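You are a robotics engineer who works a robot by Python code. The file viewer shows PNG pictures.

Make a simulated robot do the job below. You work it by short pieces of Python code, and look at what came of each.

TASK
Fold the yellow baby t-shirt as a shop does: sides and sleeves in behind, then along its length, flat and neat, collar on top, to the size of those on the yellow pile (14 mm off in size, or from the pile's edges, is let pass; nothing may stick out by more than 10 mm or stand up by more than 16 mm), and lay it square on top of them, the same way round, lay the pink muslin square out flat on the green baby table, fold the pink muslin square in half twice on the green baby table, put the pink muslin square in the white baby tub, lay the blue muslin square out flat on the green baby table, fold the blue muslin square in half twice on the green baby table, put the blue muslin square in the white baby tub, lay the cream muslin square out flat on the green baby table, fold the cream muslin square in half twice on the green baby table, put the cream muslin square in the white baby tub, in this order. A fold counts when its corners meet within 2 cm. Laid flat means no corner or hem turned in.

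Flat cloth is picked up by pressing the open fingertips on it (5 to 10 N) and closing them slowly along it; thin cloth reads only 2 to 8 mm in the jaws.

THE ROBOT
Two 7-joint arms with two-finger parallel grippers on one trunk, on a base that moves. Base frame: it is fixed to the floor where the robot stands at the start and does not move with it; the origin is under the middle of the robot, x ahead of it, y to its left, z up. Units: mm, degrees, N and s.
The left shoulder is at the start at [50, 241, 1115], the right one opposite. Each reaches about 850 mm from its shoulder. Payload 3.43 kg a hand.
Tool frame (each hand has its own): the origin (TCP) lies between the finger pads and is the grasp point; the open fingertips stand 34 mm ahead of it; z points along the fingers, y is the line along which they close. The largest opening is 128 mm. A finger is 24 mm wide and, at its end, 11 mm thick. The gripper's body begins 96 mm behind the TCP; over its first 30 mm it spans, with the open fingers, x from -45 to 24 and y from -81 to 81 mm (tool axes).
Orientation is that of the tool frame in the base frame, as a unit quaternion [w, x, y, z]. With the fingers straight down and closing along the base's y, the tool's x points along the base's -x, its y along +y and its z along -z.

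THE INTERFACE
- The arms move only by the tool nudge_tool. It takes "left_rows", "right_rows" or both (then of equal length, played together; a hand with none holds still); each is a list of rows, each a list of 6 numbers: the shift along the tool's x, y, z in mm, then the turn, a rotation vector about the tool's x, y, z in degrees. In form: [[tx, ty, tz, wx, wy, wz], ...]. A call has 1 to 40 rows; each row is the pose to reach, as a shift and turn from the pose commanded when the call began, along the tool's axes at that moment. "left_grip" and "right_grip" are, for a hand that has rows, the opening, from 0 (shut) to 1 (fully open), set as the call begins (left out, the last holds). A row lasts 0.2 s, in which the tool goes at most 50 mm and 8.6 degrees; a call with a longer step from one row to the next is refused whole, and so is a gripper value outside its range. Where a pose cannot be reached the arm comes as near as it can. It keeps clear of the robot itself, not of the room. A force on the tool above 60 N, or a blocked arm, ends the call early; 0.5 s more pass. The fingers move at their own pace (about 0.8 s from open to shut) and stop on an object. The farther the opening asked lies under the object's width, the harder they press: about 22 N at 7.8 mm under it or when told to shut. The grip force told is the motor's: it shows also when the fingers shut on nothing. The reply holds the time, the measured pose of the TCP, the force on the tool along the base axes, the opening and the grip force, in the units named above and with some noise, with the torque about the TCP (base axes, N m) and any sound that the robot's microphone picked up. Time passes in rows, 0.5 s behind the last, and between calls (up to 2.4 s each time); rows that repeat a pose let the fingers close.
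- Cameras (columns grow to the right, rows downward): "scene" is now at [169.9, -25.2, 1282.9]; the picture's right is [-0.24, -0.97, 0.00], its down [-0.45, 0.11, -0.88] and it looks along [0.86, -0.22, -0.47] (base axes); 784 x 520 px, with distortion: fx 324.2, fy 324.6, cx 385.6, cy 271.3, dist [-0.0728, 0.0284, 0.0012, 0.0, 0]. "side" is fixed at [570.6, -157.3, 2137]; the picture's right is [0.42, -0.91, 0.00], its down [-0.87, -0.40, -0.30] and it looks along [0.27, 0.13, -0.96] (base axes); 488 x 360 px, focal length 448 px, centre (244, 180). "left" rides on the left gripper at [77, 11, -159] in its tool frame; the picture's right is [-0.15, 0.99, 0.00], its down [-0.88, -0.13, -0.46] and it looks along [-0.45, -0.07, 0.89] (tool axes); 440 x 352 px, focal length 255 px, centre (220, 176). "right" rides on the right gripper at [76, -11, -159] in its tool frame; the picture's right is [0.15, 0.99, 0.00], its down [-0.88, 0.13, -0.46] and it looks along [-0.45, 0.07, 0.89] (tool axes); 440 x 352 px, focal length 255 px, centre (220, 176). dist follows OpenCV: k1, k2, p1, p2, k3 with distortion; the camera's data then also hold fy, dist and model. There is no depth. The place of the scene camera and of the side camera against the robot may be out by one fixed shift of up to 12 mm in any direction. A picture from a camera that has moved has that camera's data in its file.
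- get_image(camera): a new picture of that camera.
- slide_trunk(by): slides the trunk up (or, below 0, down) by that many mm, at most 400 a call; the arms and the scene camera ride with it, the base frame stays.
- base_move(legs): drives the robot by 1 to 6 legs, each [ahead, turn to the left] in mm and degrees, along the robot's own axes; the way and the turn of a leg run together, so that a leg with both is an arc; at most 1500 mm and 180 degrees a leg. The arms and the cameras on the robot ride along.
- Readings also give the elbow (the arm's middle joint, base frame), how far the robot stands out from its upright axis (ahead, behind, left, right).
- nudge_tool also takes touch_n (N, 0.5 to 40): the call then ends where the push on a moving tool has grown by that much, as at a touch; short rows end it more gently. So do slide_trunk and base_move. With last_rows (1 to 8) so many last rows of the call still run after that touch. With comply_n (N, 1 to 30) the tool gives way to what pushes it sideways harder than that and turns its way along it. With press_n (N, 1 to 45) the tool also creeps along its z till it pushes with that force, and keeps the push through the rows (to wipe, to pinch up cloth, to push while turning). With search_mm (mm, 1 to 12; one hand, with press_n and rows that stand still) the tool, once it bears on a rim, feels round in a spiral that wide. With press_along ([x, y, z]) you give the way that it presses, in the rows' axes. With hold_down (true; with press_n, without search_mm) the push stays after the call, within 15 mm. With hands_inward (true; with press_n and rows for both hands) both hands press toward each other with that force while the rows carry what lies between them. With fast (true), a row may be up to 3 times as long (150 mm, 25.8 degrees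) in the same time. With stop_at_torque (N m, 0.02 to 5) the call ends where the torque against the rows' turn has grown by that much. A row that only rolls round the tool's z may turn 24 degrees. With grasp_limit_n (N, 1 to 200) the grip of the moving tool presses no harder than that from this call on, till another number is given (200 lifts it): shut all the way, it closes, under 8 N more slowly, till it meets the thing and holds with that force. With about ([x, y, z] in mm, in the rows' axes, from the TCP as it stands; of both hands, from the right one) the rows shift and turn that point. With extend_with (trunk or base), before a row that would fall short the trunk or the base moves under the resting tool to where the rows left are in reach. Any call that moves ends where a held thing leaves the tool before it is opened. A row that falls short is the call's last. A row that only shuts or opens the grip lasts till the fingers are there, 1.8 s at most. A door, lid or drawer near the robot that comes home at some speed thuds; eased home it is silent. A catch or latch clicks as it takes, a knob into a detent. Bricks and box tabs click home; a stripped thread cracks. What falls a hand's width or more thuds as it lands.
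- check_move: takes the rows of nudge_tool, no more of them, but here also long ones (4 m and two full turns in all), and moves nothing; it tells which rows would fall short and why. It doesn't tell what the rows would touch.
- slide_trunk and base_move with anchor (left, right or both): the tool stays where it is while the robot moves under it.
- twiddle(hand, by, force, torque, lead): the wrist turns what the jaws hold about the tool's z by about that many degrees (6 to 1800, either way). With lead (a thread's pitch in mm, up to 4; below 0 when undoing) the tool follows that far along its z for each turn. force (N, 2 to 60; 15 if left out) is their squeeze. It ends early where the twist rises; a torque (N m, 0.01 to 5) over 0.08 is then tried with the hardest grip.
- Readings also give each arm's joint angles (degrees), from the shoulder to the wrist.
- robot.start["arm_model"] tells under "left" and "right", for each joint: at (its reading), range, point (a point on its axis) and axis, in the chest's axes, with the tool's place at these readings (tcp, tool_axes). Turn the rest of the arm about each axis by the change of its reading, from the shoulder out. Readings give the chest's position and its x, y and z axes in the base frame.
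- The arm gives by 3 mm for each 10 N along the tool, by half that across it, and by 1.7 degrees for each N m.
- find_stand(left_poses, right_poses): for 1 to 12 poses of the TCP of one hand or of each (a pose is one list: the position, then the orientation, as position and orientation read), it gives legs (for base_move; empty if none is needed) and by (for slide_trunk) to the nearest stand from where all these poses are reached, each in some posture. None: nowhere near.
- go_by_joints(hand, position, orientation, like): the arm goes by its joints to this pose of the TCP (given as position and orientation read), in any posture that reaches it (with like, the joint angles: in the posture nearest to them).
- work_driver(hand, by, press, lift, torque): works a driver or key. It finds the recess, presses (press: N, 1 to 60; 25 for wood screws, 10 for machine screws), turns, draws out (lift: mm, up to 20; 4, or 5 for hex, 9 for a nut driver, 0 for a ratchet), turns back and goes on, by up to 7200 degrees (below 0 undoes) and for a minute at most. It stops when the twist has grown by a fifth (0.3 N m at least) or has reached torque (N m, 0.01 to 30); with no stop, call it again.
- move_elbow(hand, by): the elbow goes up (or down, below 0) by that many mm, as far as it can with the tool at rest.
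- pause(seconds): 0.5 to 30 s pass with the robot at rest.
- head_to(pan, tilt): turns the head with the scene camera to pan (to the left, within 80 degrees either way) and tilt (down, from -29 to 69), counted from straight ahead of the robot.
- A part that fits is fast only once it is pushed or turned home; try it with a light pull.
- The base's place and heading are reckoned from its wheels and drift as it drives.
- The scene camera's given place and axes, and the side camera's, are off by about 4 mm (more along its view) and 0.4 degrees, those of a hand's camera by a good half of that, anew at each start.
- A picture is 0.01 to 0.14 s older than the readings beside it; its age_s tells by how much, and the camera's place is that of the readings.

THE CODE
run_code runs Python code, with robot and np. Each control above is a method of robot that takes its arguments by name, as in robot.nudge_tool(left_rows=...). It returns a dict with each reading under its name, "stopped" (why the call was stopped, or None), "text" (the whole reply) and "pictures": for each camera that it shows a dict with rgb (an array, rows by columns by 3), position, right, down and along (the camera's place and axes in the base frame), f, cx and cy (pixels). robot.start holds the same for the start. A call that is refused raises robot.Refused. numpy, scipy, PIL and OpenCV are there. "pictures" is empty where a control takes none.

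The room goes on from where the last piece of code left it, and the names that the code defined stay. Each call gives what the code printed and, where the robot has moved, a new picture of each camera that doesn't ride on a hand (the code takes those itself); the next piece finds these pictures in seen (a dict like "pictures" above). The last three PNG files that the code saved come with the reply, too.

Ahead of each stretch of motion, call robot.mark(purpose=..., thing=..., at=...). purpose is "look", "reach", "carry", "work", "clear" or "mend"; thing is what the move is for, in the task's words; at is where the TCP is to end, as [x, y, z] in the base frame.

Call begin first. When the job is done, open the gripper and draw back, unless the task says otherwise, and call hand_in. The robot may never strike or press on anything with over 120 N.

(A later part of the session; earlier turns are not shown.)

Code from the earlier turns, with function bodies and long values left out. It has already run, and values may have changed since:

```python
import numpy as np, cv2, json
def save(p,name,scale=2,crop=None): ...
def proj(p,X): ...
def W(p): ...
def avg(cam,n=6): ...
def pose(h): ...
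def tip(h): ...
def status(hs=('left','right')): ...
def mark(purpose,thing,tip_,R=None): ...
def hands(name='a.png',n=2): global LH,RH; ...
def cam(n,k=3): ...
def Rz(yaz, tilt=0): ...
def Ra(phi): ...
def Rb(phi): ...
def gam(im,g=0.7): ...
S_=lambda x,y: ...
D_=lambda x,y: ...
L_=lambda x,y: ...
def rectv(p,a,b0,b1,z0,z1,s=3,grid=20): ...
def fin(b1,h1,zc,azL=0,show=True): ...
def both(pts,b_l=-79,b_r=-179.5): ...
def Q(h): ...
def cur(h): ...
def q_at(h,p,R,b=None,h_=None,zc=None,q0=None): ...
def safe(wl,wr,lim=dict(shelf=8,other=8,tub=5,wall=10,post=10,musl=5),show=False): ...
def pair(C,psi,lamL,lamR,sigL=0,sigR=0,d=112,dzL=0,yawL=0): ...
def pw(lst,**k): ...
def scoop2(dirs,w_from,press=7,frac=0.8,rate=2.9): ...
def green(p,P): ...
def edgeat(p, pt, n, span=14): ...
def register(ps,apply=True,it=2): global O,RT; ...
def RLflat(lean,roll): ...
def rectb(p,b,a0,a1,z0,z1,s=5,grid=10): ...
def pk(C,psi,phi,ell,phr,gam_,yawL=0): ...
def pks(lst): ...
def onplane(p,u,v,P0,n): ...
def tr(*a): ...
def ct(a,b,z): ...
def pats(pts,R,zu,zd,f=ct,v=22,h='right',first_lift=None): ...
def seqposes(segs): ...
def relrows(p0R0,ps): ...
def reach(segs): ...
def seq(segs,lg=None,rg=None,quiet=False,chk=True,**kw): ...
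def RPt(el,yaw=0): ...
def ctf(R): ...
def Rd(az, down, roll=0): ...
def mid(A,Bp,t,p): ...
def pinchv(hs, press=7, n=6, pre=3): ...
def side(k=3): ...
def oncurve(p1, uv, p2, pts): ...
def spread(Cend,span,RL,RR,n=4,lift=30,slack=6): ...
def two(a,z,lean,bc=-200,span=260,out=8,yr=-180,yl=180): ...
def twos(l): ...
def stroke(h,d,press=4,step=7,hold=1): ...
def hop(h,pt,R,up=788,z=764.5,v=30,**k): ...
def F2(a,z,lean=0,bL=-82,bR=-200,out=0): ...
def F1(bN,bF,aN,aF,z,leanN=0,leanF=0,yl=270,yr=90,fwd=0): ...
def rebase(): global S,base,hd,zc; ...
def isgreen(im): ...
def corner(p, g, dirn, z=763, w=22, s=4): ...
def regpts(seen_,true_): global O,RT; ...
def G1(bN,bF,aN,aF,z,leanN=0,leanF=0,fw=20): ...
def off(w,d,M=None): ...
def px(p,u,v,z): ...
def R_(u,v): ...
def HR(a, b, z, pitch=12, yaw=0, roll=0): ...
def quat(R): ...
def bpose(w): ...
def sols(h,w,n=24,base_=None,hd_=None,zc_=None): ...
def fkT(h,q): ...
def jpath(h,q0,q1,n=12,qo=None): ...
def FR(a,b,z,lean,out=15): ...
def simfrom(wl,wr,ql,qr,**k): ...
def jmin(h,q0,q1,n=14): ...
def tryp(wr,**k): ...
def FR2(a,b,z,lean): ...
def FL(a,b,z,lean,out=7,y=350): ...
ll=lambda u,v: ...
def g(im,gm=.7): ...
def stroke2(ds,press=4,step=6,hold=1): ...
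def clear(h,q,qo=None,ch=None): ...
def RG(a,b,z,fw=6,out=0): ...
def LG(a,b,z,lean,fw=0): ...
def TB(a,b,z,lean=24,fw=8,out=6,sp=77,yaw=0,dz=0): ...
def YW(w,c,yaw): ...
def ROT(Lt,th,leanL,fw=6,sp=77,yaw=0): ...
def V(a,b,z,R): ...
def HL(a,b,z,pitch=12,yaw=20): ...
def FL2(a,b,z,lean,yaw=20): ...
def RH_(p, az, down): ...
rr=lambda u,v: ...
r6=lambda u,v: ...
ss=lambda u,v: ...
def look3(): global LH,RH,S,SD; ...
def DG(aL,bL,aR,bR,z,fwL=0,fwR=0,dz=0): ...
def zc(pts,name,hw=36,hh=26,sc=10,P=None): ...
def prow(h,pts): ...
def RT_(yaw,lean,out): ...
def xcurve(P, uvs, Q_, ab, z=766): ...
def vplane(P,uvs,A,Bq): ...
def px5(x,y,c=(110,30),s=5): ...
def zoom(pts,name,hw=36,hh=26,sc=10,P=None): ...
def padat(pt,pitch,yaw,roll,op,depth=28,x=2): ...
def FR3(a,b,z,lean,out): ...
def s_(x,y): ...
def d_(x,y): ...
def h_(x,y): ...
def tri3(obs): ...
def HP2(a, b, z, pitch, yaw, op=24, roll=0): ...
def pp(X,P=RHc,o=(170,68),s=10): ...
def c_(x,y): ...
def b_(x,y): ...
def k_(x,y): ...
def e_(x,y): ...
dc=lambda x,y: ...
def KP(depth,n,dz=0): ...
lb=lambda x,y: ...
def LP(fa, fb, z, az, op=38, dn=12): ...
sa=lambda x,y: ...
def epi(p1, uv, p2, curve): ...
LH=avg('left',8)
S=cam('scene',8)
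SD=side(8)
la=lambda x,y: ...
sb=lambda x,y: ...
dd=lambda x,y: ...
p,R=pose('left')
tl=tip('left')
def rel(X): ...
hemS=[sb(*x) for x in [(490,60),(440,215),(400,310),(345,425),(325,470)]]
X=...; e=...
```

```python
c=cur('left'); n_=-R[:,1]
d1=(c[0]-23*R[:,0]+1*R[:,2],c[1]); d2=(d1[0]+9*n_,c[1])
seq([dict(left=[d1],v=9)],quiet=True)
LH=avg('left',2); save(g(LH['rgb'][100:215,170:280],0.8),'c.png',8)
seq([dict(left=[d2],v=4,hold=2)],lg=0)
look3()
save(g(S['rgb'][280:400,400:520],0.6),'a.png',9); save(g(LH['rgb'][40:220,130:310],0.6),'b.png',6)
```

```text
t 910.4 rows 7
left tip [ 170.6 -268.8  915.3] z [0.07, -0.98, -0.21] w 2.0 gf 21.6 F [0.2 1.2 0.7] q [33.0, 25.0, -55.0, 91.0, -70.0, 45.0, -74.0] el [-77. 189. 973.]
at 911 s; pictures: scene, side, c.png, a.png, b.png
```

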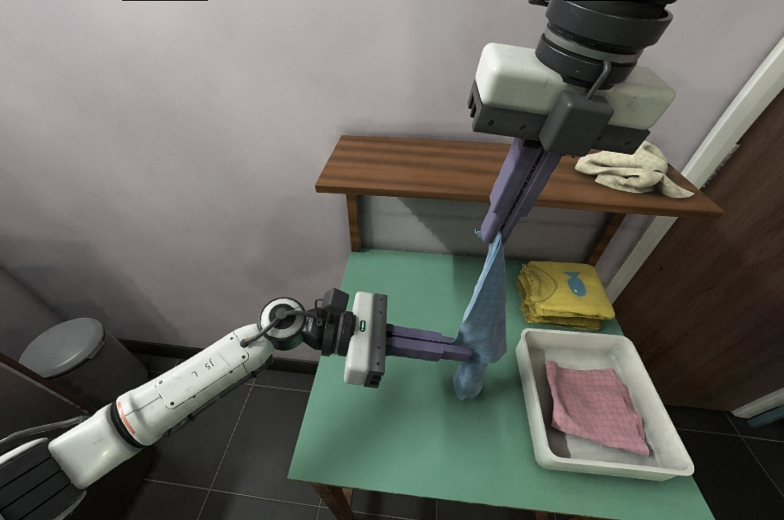

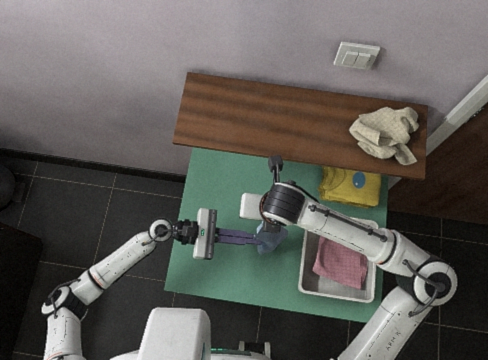

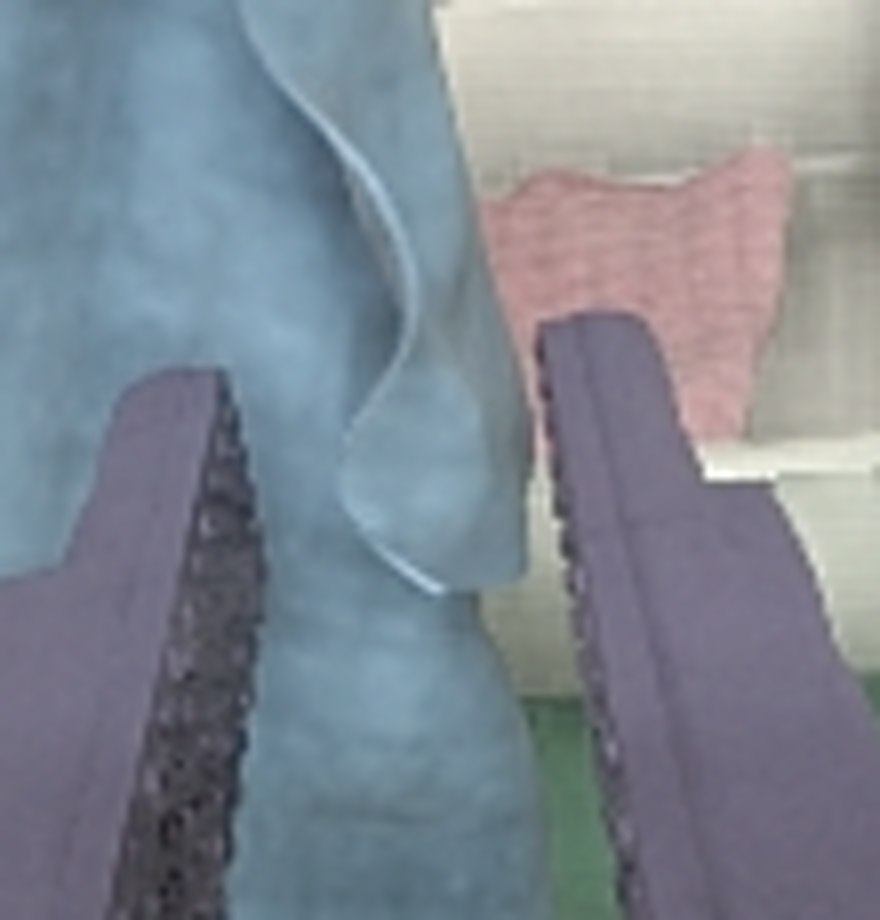

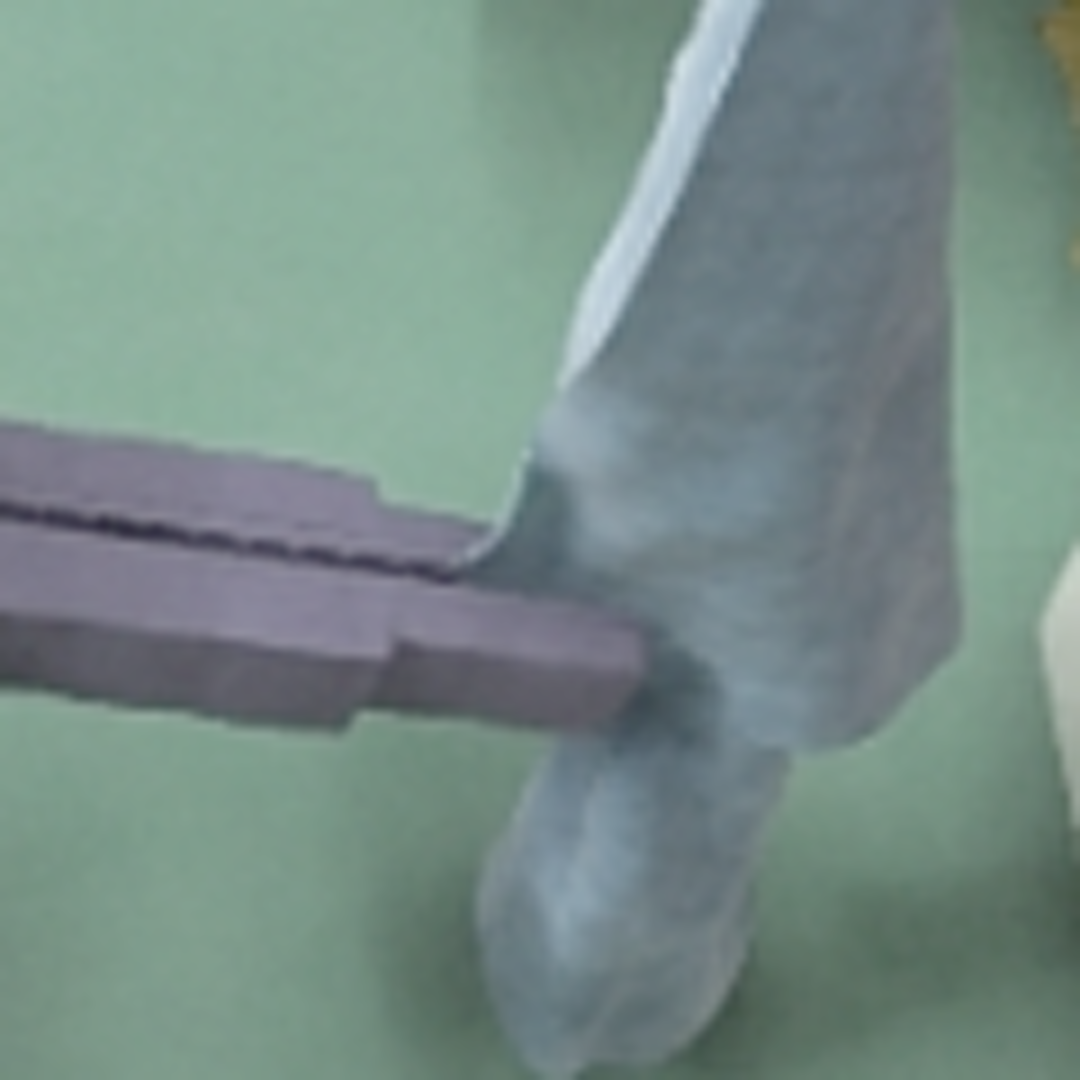

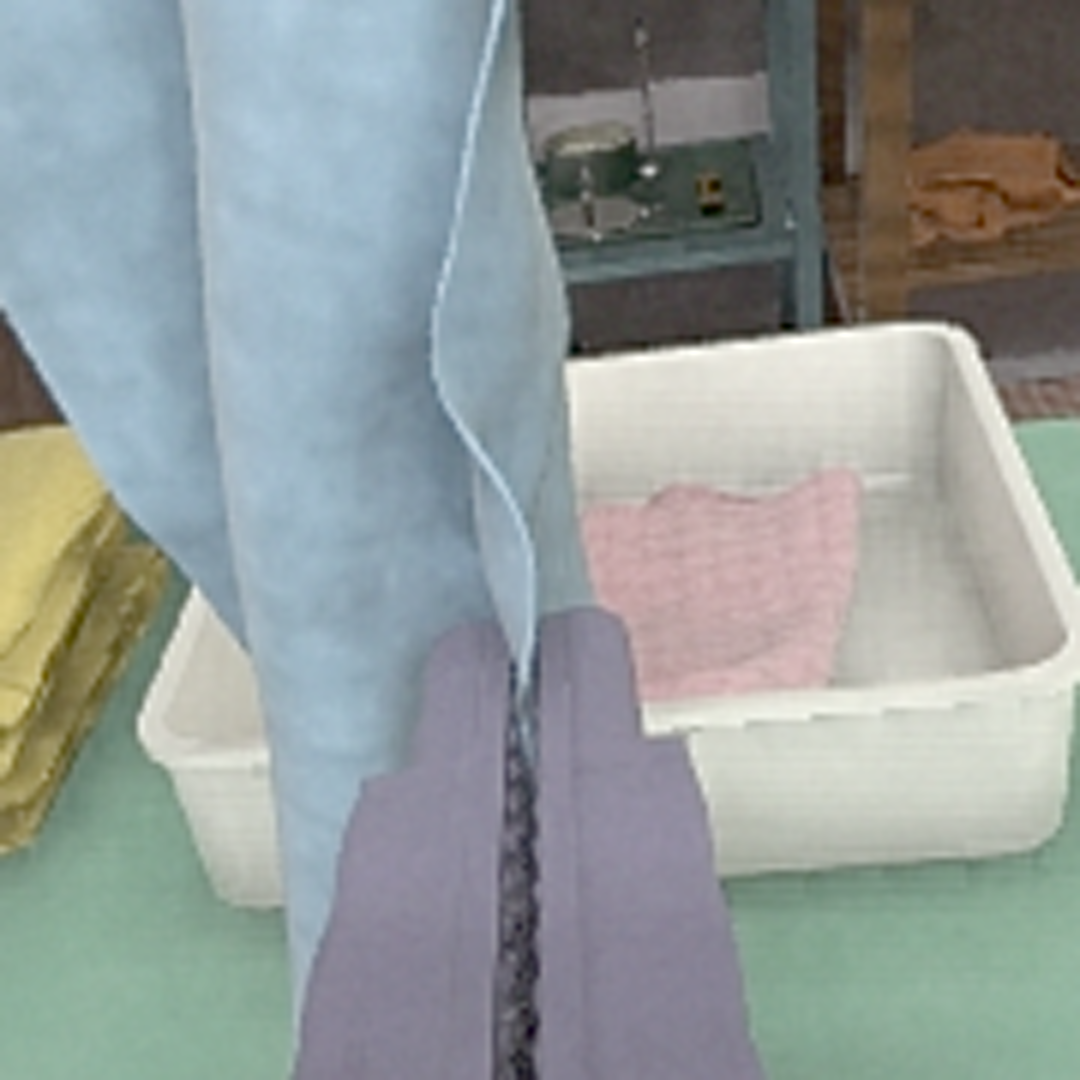

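```python
wl,wr=spread((45,-190,1075),216,Rb(-18)@Ra(-8)@Rz(180),Rb(-18)@Ra(8)@Rz(-180),n=5,lift=45,slack=8)
for a,b in zip(wl,wr): print(a[0].round(),b[0].round(),np.linalg.norm(a[0]-b[0]).round())
print(reach([dict(left=wl,right=wr,v=30)])); safe(wl,wr,show=True)
```

```text
[ 144. -222.  959.] [ 167. -278. 1146.] 197.0
[ 118. -179. 1000.] [ 138. -292. 1162.] 198.0
[  93. -140. 1033.] [ 108. -301. 1153.] 201.0
[  69. -107. 1057.] [  77. -304. 1122.] 208.0
[  45.  -82. 1075.] [  45. -298. 1075.] 216.0
(16, 'every row is in reach')
0 0.0 e 0.0 0.0 [ 36  27 -60  91 -64  42 -76] [ 118   38  -93  106  109  -90 -108] [144, 177, 146, 134, 283, 308, 231, 147]
0 1.0 e 0.0 0.0 [ 52  38 -67 106 -73  46 -49] [125  37 -95 103 119 -96 -91] [138, 202, 212, 185, 293, 319, 298, 157]
1 1.0 e 0.0 0.0 [ 71  43 -74 113 -70  57 -34] [ 128   38  -96  102  126 -100  -73] [155, 229, 273, 227, 308, 337, 359, 158]
2 1.0 e 0.0 0.0 [ 90  43 -82 113 -62  69 -27] [ 126   40  -95  105  130 -101  -53] [177, 242, 321, 261, 332, 358, 401, 136]
3 1.0 e 0.0 0.0 [105  39 -91 111 -54  79 -23] [120  45 -93 111 131 -99 -31] [202, 234, 301, 285, 365, 381, 390, 132]
4 1.0 e 0.0 0.0 [116  31 -98 108 -47  88 -21] [111  49 -90 120 129 -93 -10] [226, 242, 254, 305, 377, 402, 380, 120]
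{'shelf': 135.0, 'musl': 177.0, 'tub': 146.0, 'table': 134.0, 'wall': 283.0, 'post': 308.0, 'pile': 231.0, 'other': 120.0}
at 911 s; pictures: scene, side
```

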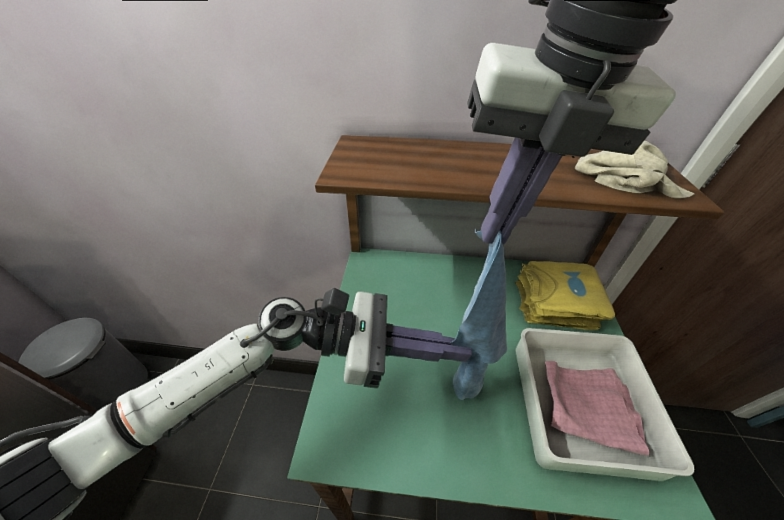

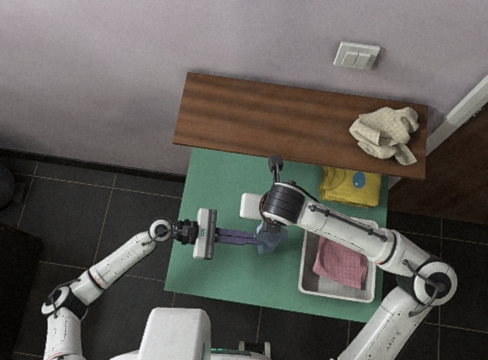

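```python
mark('work','blue muslin square',wl[-1][0],wl[-1][1])
seq([dict(left=wl,right=wr,v=26)])
look3(); save(S,'a.png',2); hands('b.png',1)
```

```text
t 914.1 rows 16
left tip [  45.2  -81.3 1075. ] z [-0.31, -0.14, -0.94] w 2.0 gf 21.8 F [ 0.4 -0.1  2.6] q [95.0, 30.0, -73.0, 108.0, -60.0, 103.0, -10.0] el [  28.  226. 1238.]
right tip [  44.6 -297.5 1074.8] z [-0.31, 0.14, -0.94] w 1.8 gf 22.0 F [-0.8  1.1  1.3] q [117.0, 49.0, -97.0, 119.0, 132.0, -90.0, -12.0] el [  37. -620. 1306.]
at 915 s; pictures: scene, side, a.png, b.png
```

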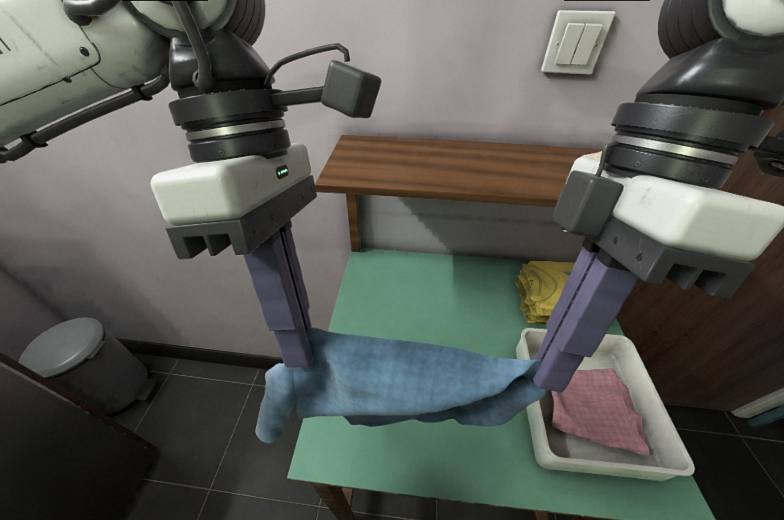

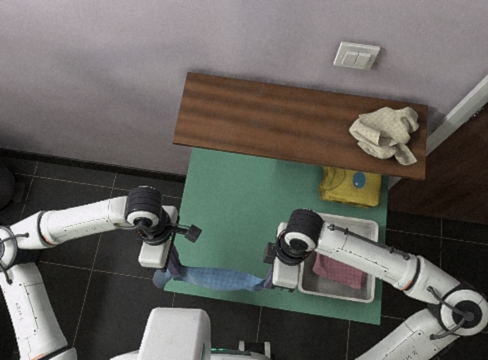

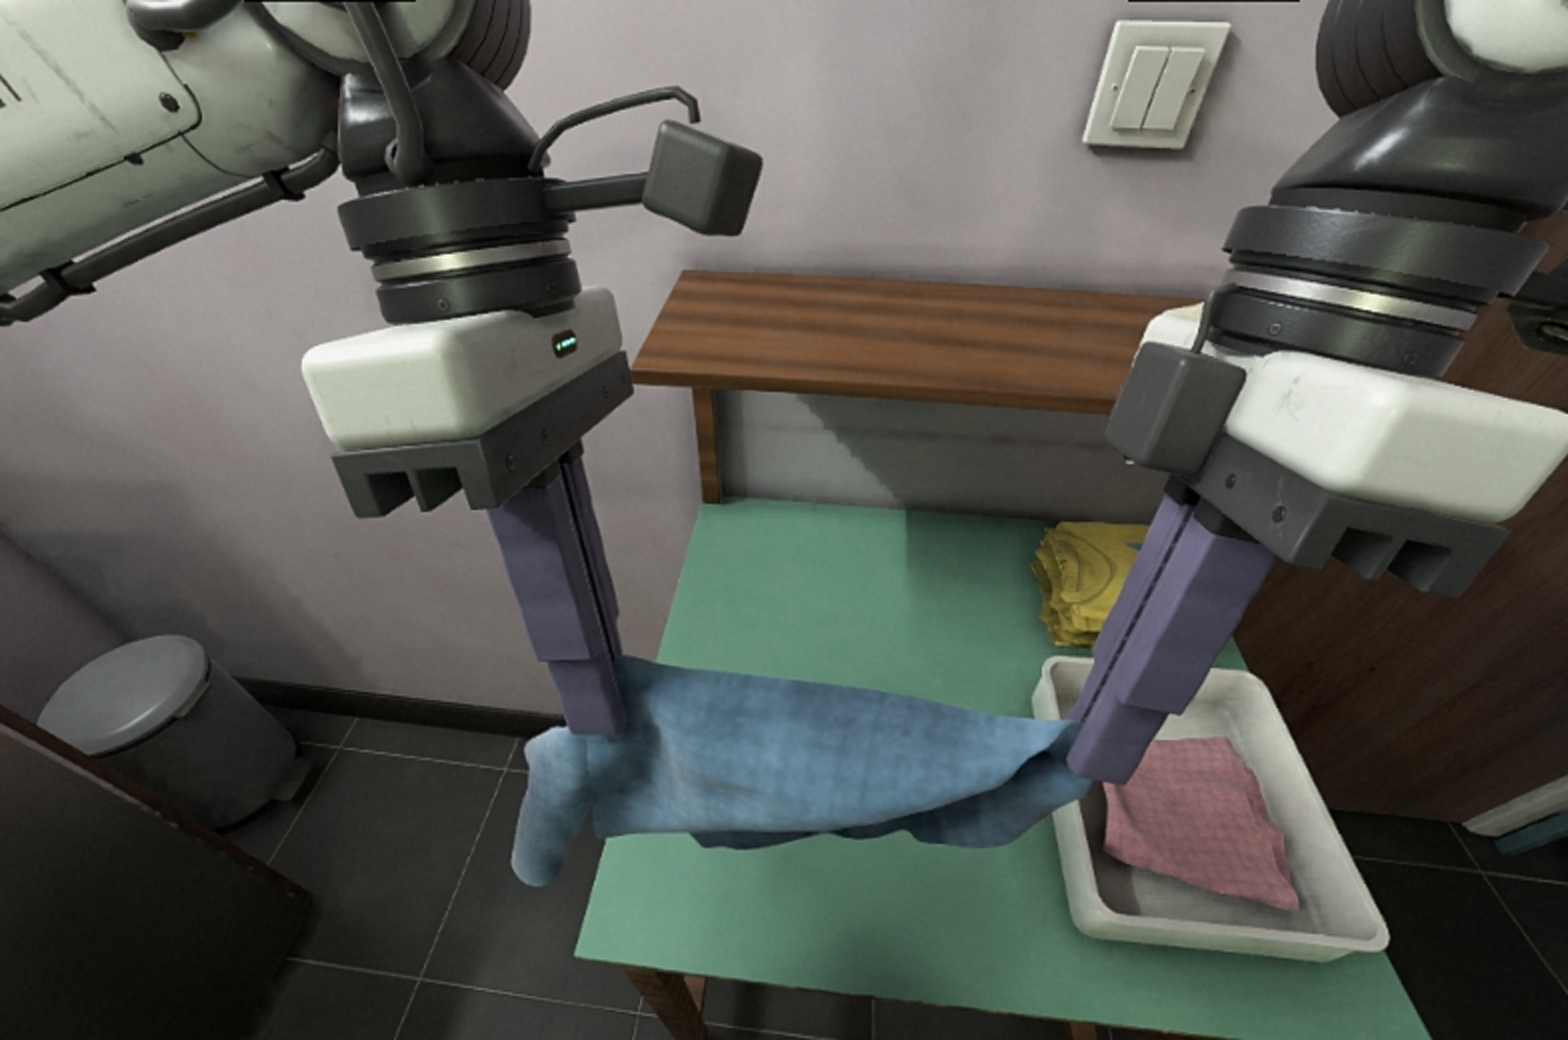

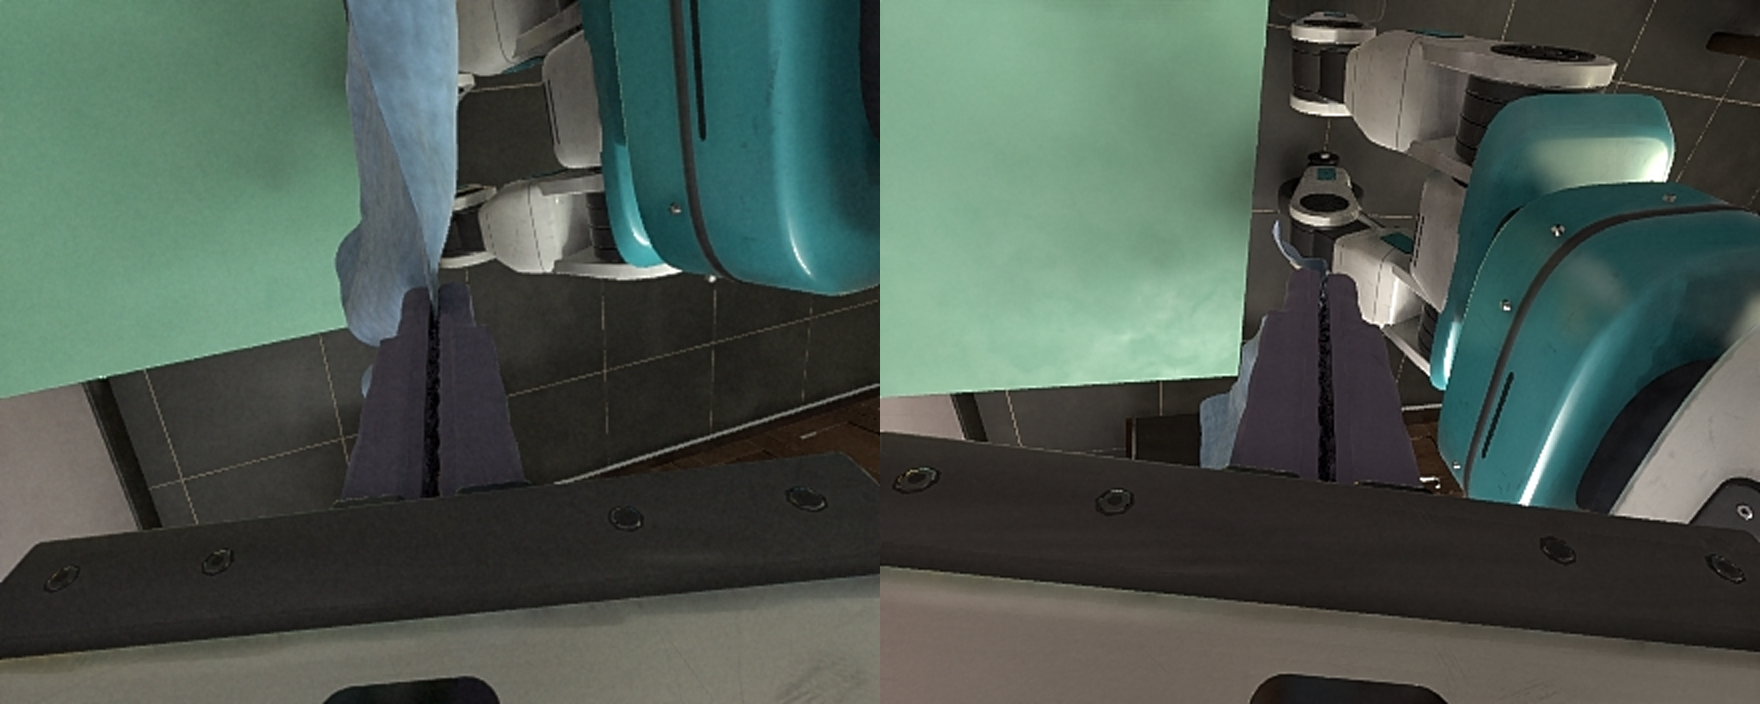

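```python
look3(); save(g(S['rgb'][290:480,220:600],0.7),'a.png',4); hands('b.png',1); save(g(SD['rgb'][235:315,135:305],0.7),'c.png',8)
```

```text
at 915 s; pictures: a.png, b.png, c.png
```

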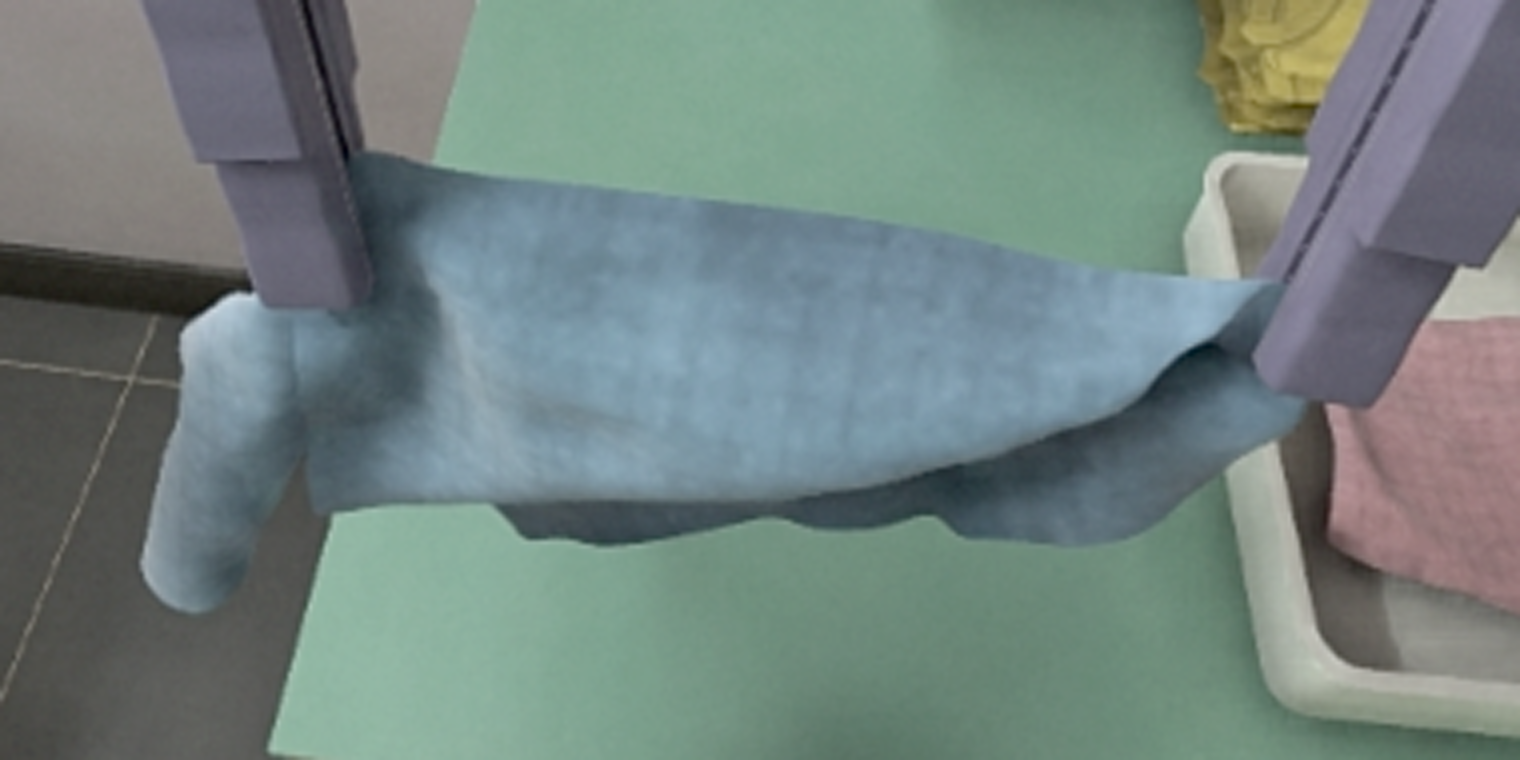

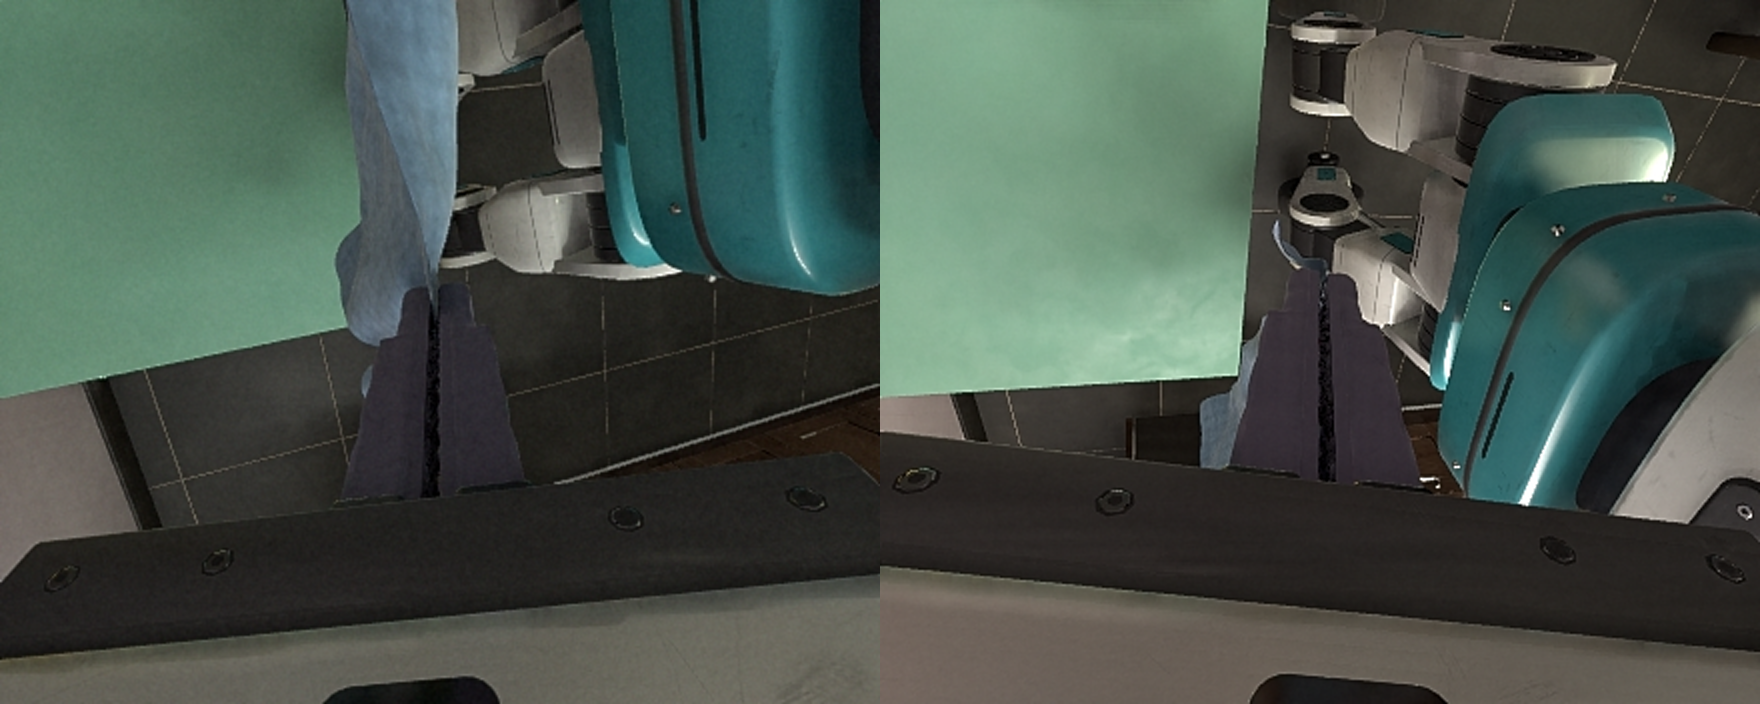

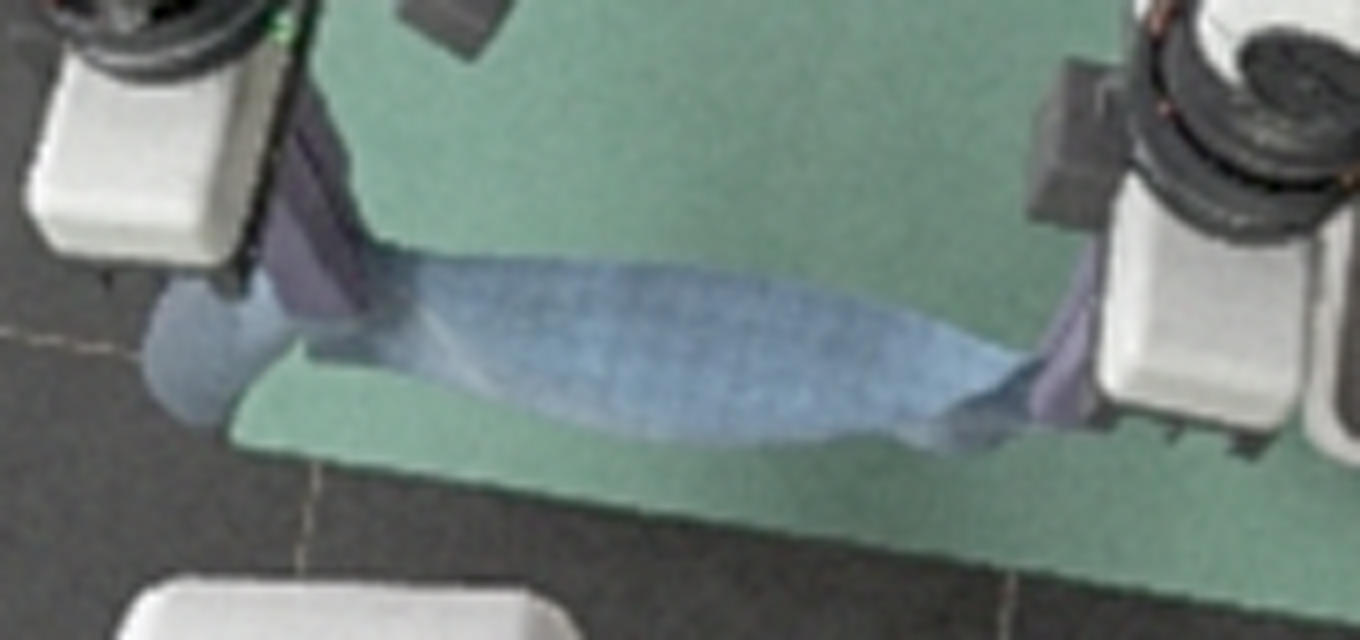

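```python
LH=avg('left',10); S=cam('scene',8)
save(g(LH['rgb'][90:210,150:260],0.5),'a.png',9); save(g(S['rgb'][310:450,240:360],0.6),'b.png',8); status()
```

```text
left tip [  45.2  -81.3 1075. ] z [-0.31, -0.14, -0.94] w 2.0 gf 21.8 F [ 0.4 -0.1  2.6] q [95.0, 30.0, -73.0, 108.0, -60.0, 103.0, -10.0] el [  28.  226. 1238.]
right tip [  44.6 -297.5 1074.8] z [-0.31, 0.14, -0.94] w 1.8 gf 22.0 F [-0.8  1.1  1.3] q [117.0, 49.0, -97.0, 119.0, 132.0, -90.0, -12.0] el [  37. -620. 1306.]
at 915 s; pictures: a.png, b.png
```

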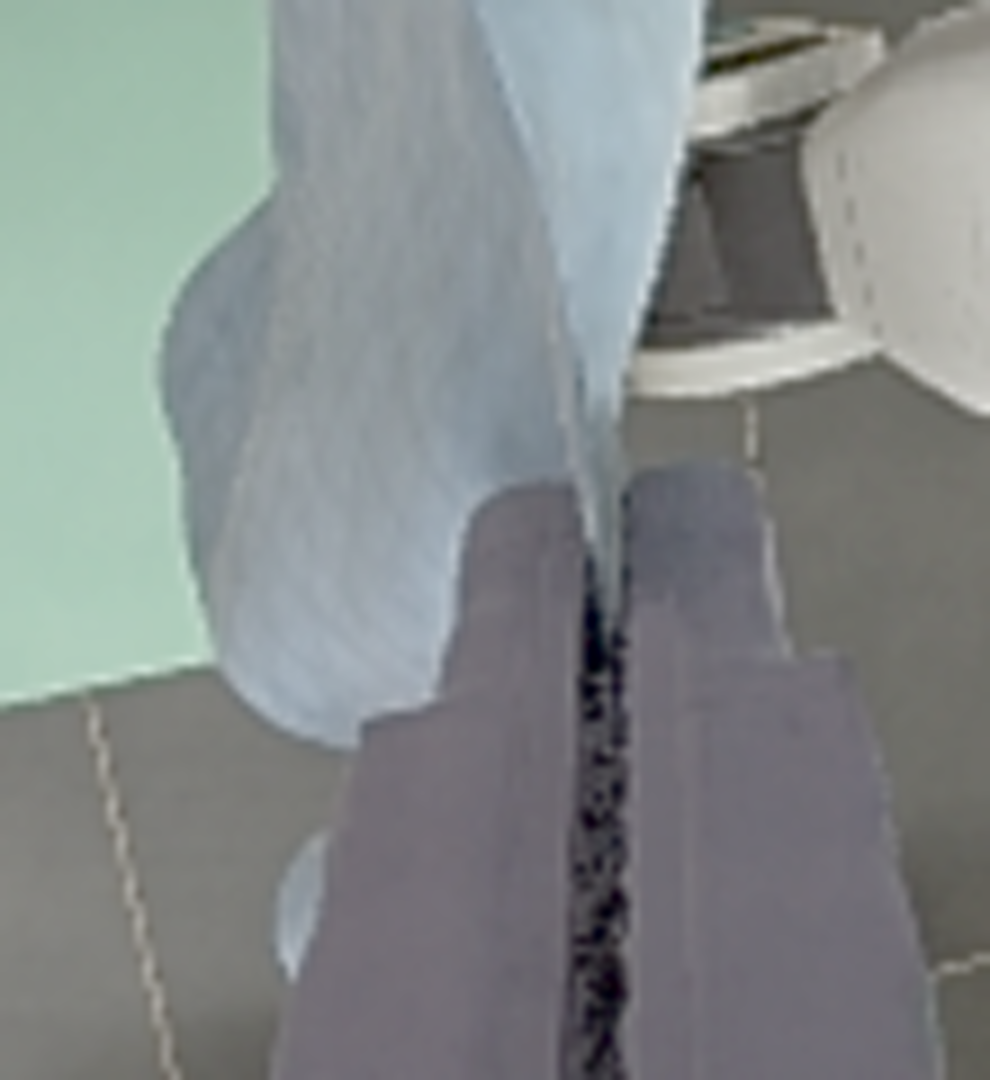

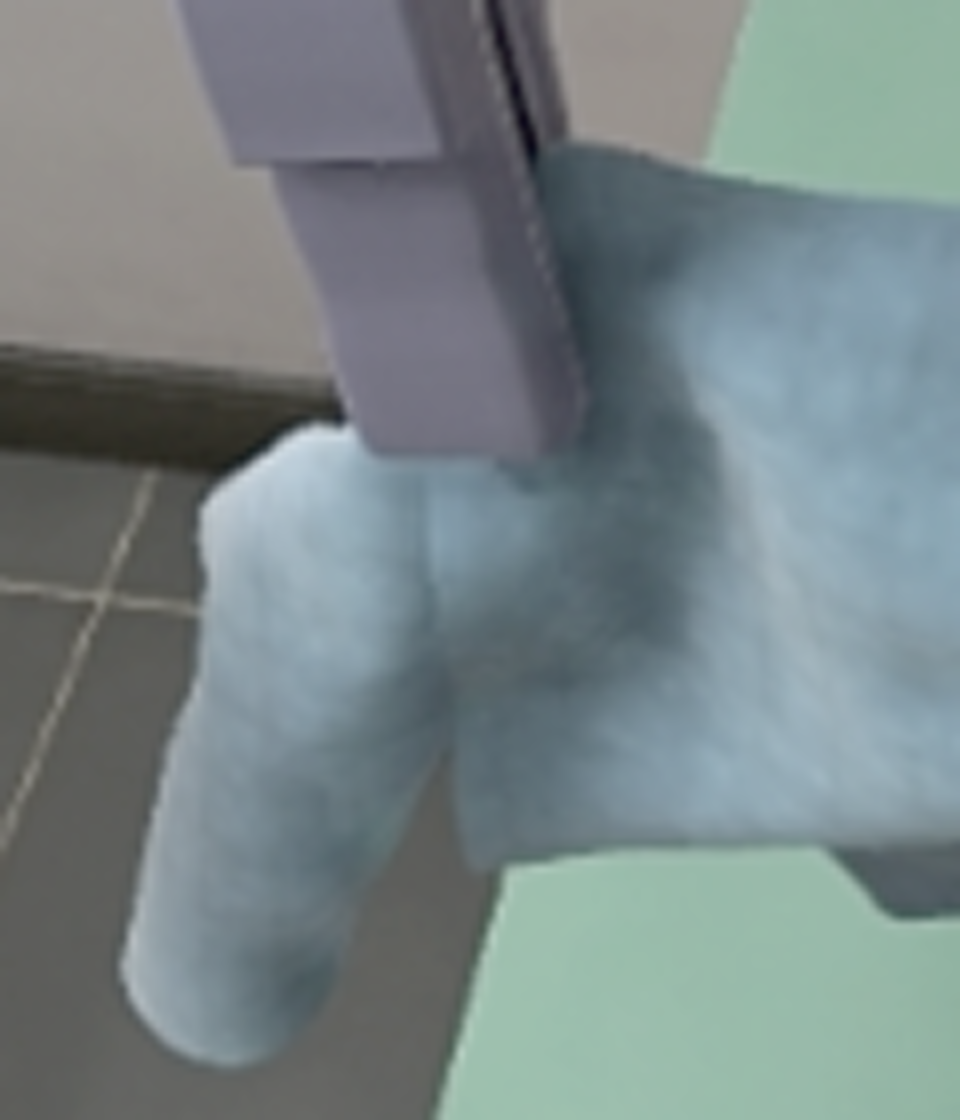

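```python
wl_sp,wr_sp=wl,wr
eL=V(104,-283,926,Rd(-84,12)); eR=V(195,-262,1112,Rb(8)@Ra(6)@Rz(-88,0))
wl=[(p+np.array([-66,-14,11])*t,R_) for (p,R_),t in zip(wl_sp[-2::-1],(0.2,0.4,0.6,0.8))]+[eL]
wr=wr_sp[-2::-1]+[eR]
for a,b in zip(wl,wr): print(a[0].round(),b[0].round(),np.linalg.norm(a[0]-b[0]).round())
print(reach([dict(left=wl,right=wr,v=30)])); safe(wl,wr)
mark('mend','blue muslin square',eL[0],eL[1])
seq([dict(left=wl,right=wr,v=28)])
look3()
save(g(S['rgb'][300:440,400:540],0.6),'a.png',8); save(g(LH['rgb'][40:220,130:310],0.6),'b.png',6); save(g(SD['rgb'][200:275,220:300],0.7),'c.png',11)
```

```text
[  55. -109. 1059.] [  77. -304. 1122.] 205.0
[  66. -145. 1038.] [ 108. -301. 1153.] 198.0
[  78. -187. 1007.] [ 138. -292. 1162.] 196.0
[  91. -234.  967.] [ 167. -278. 1146.] 200.0
[ 104. -283.  926.] [ 195. -262. 1112.] 208.0
(16, 'every row is in reach')
{'shelf': 148.0, 'musl': 177.0, 'tub': 140.0, 'table': 145.0, 'wall': 283.0, 'post': 373.0, 'pile': 274.0, 'other': 120.0}
t 918.6 rows 16
left tip [ 104.7 -283.3  925.9] z [0.11, -0.97, -0.21] w 2.0 gf 21.6 F [-0.6  1.6  1.8] q [34.0, 33.0, -68.0, 108.0, -75.0, 28.0, -64.0] el [-92. 229. 990.]
right tip [ 194.5 -261.9 1111.6] z [0.14, 0.1, -0.98] w 1.8 gf 21.5 F [ 0.1 -1.4 -1.6] q [112.0, 38.0, -86.0, 106.0, 106.0, -94.0, -106.0] el [  74. -570. 1307.]
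at 919 s; pictures: scene, side, a.png, b.png, c.png
```

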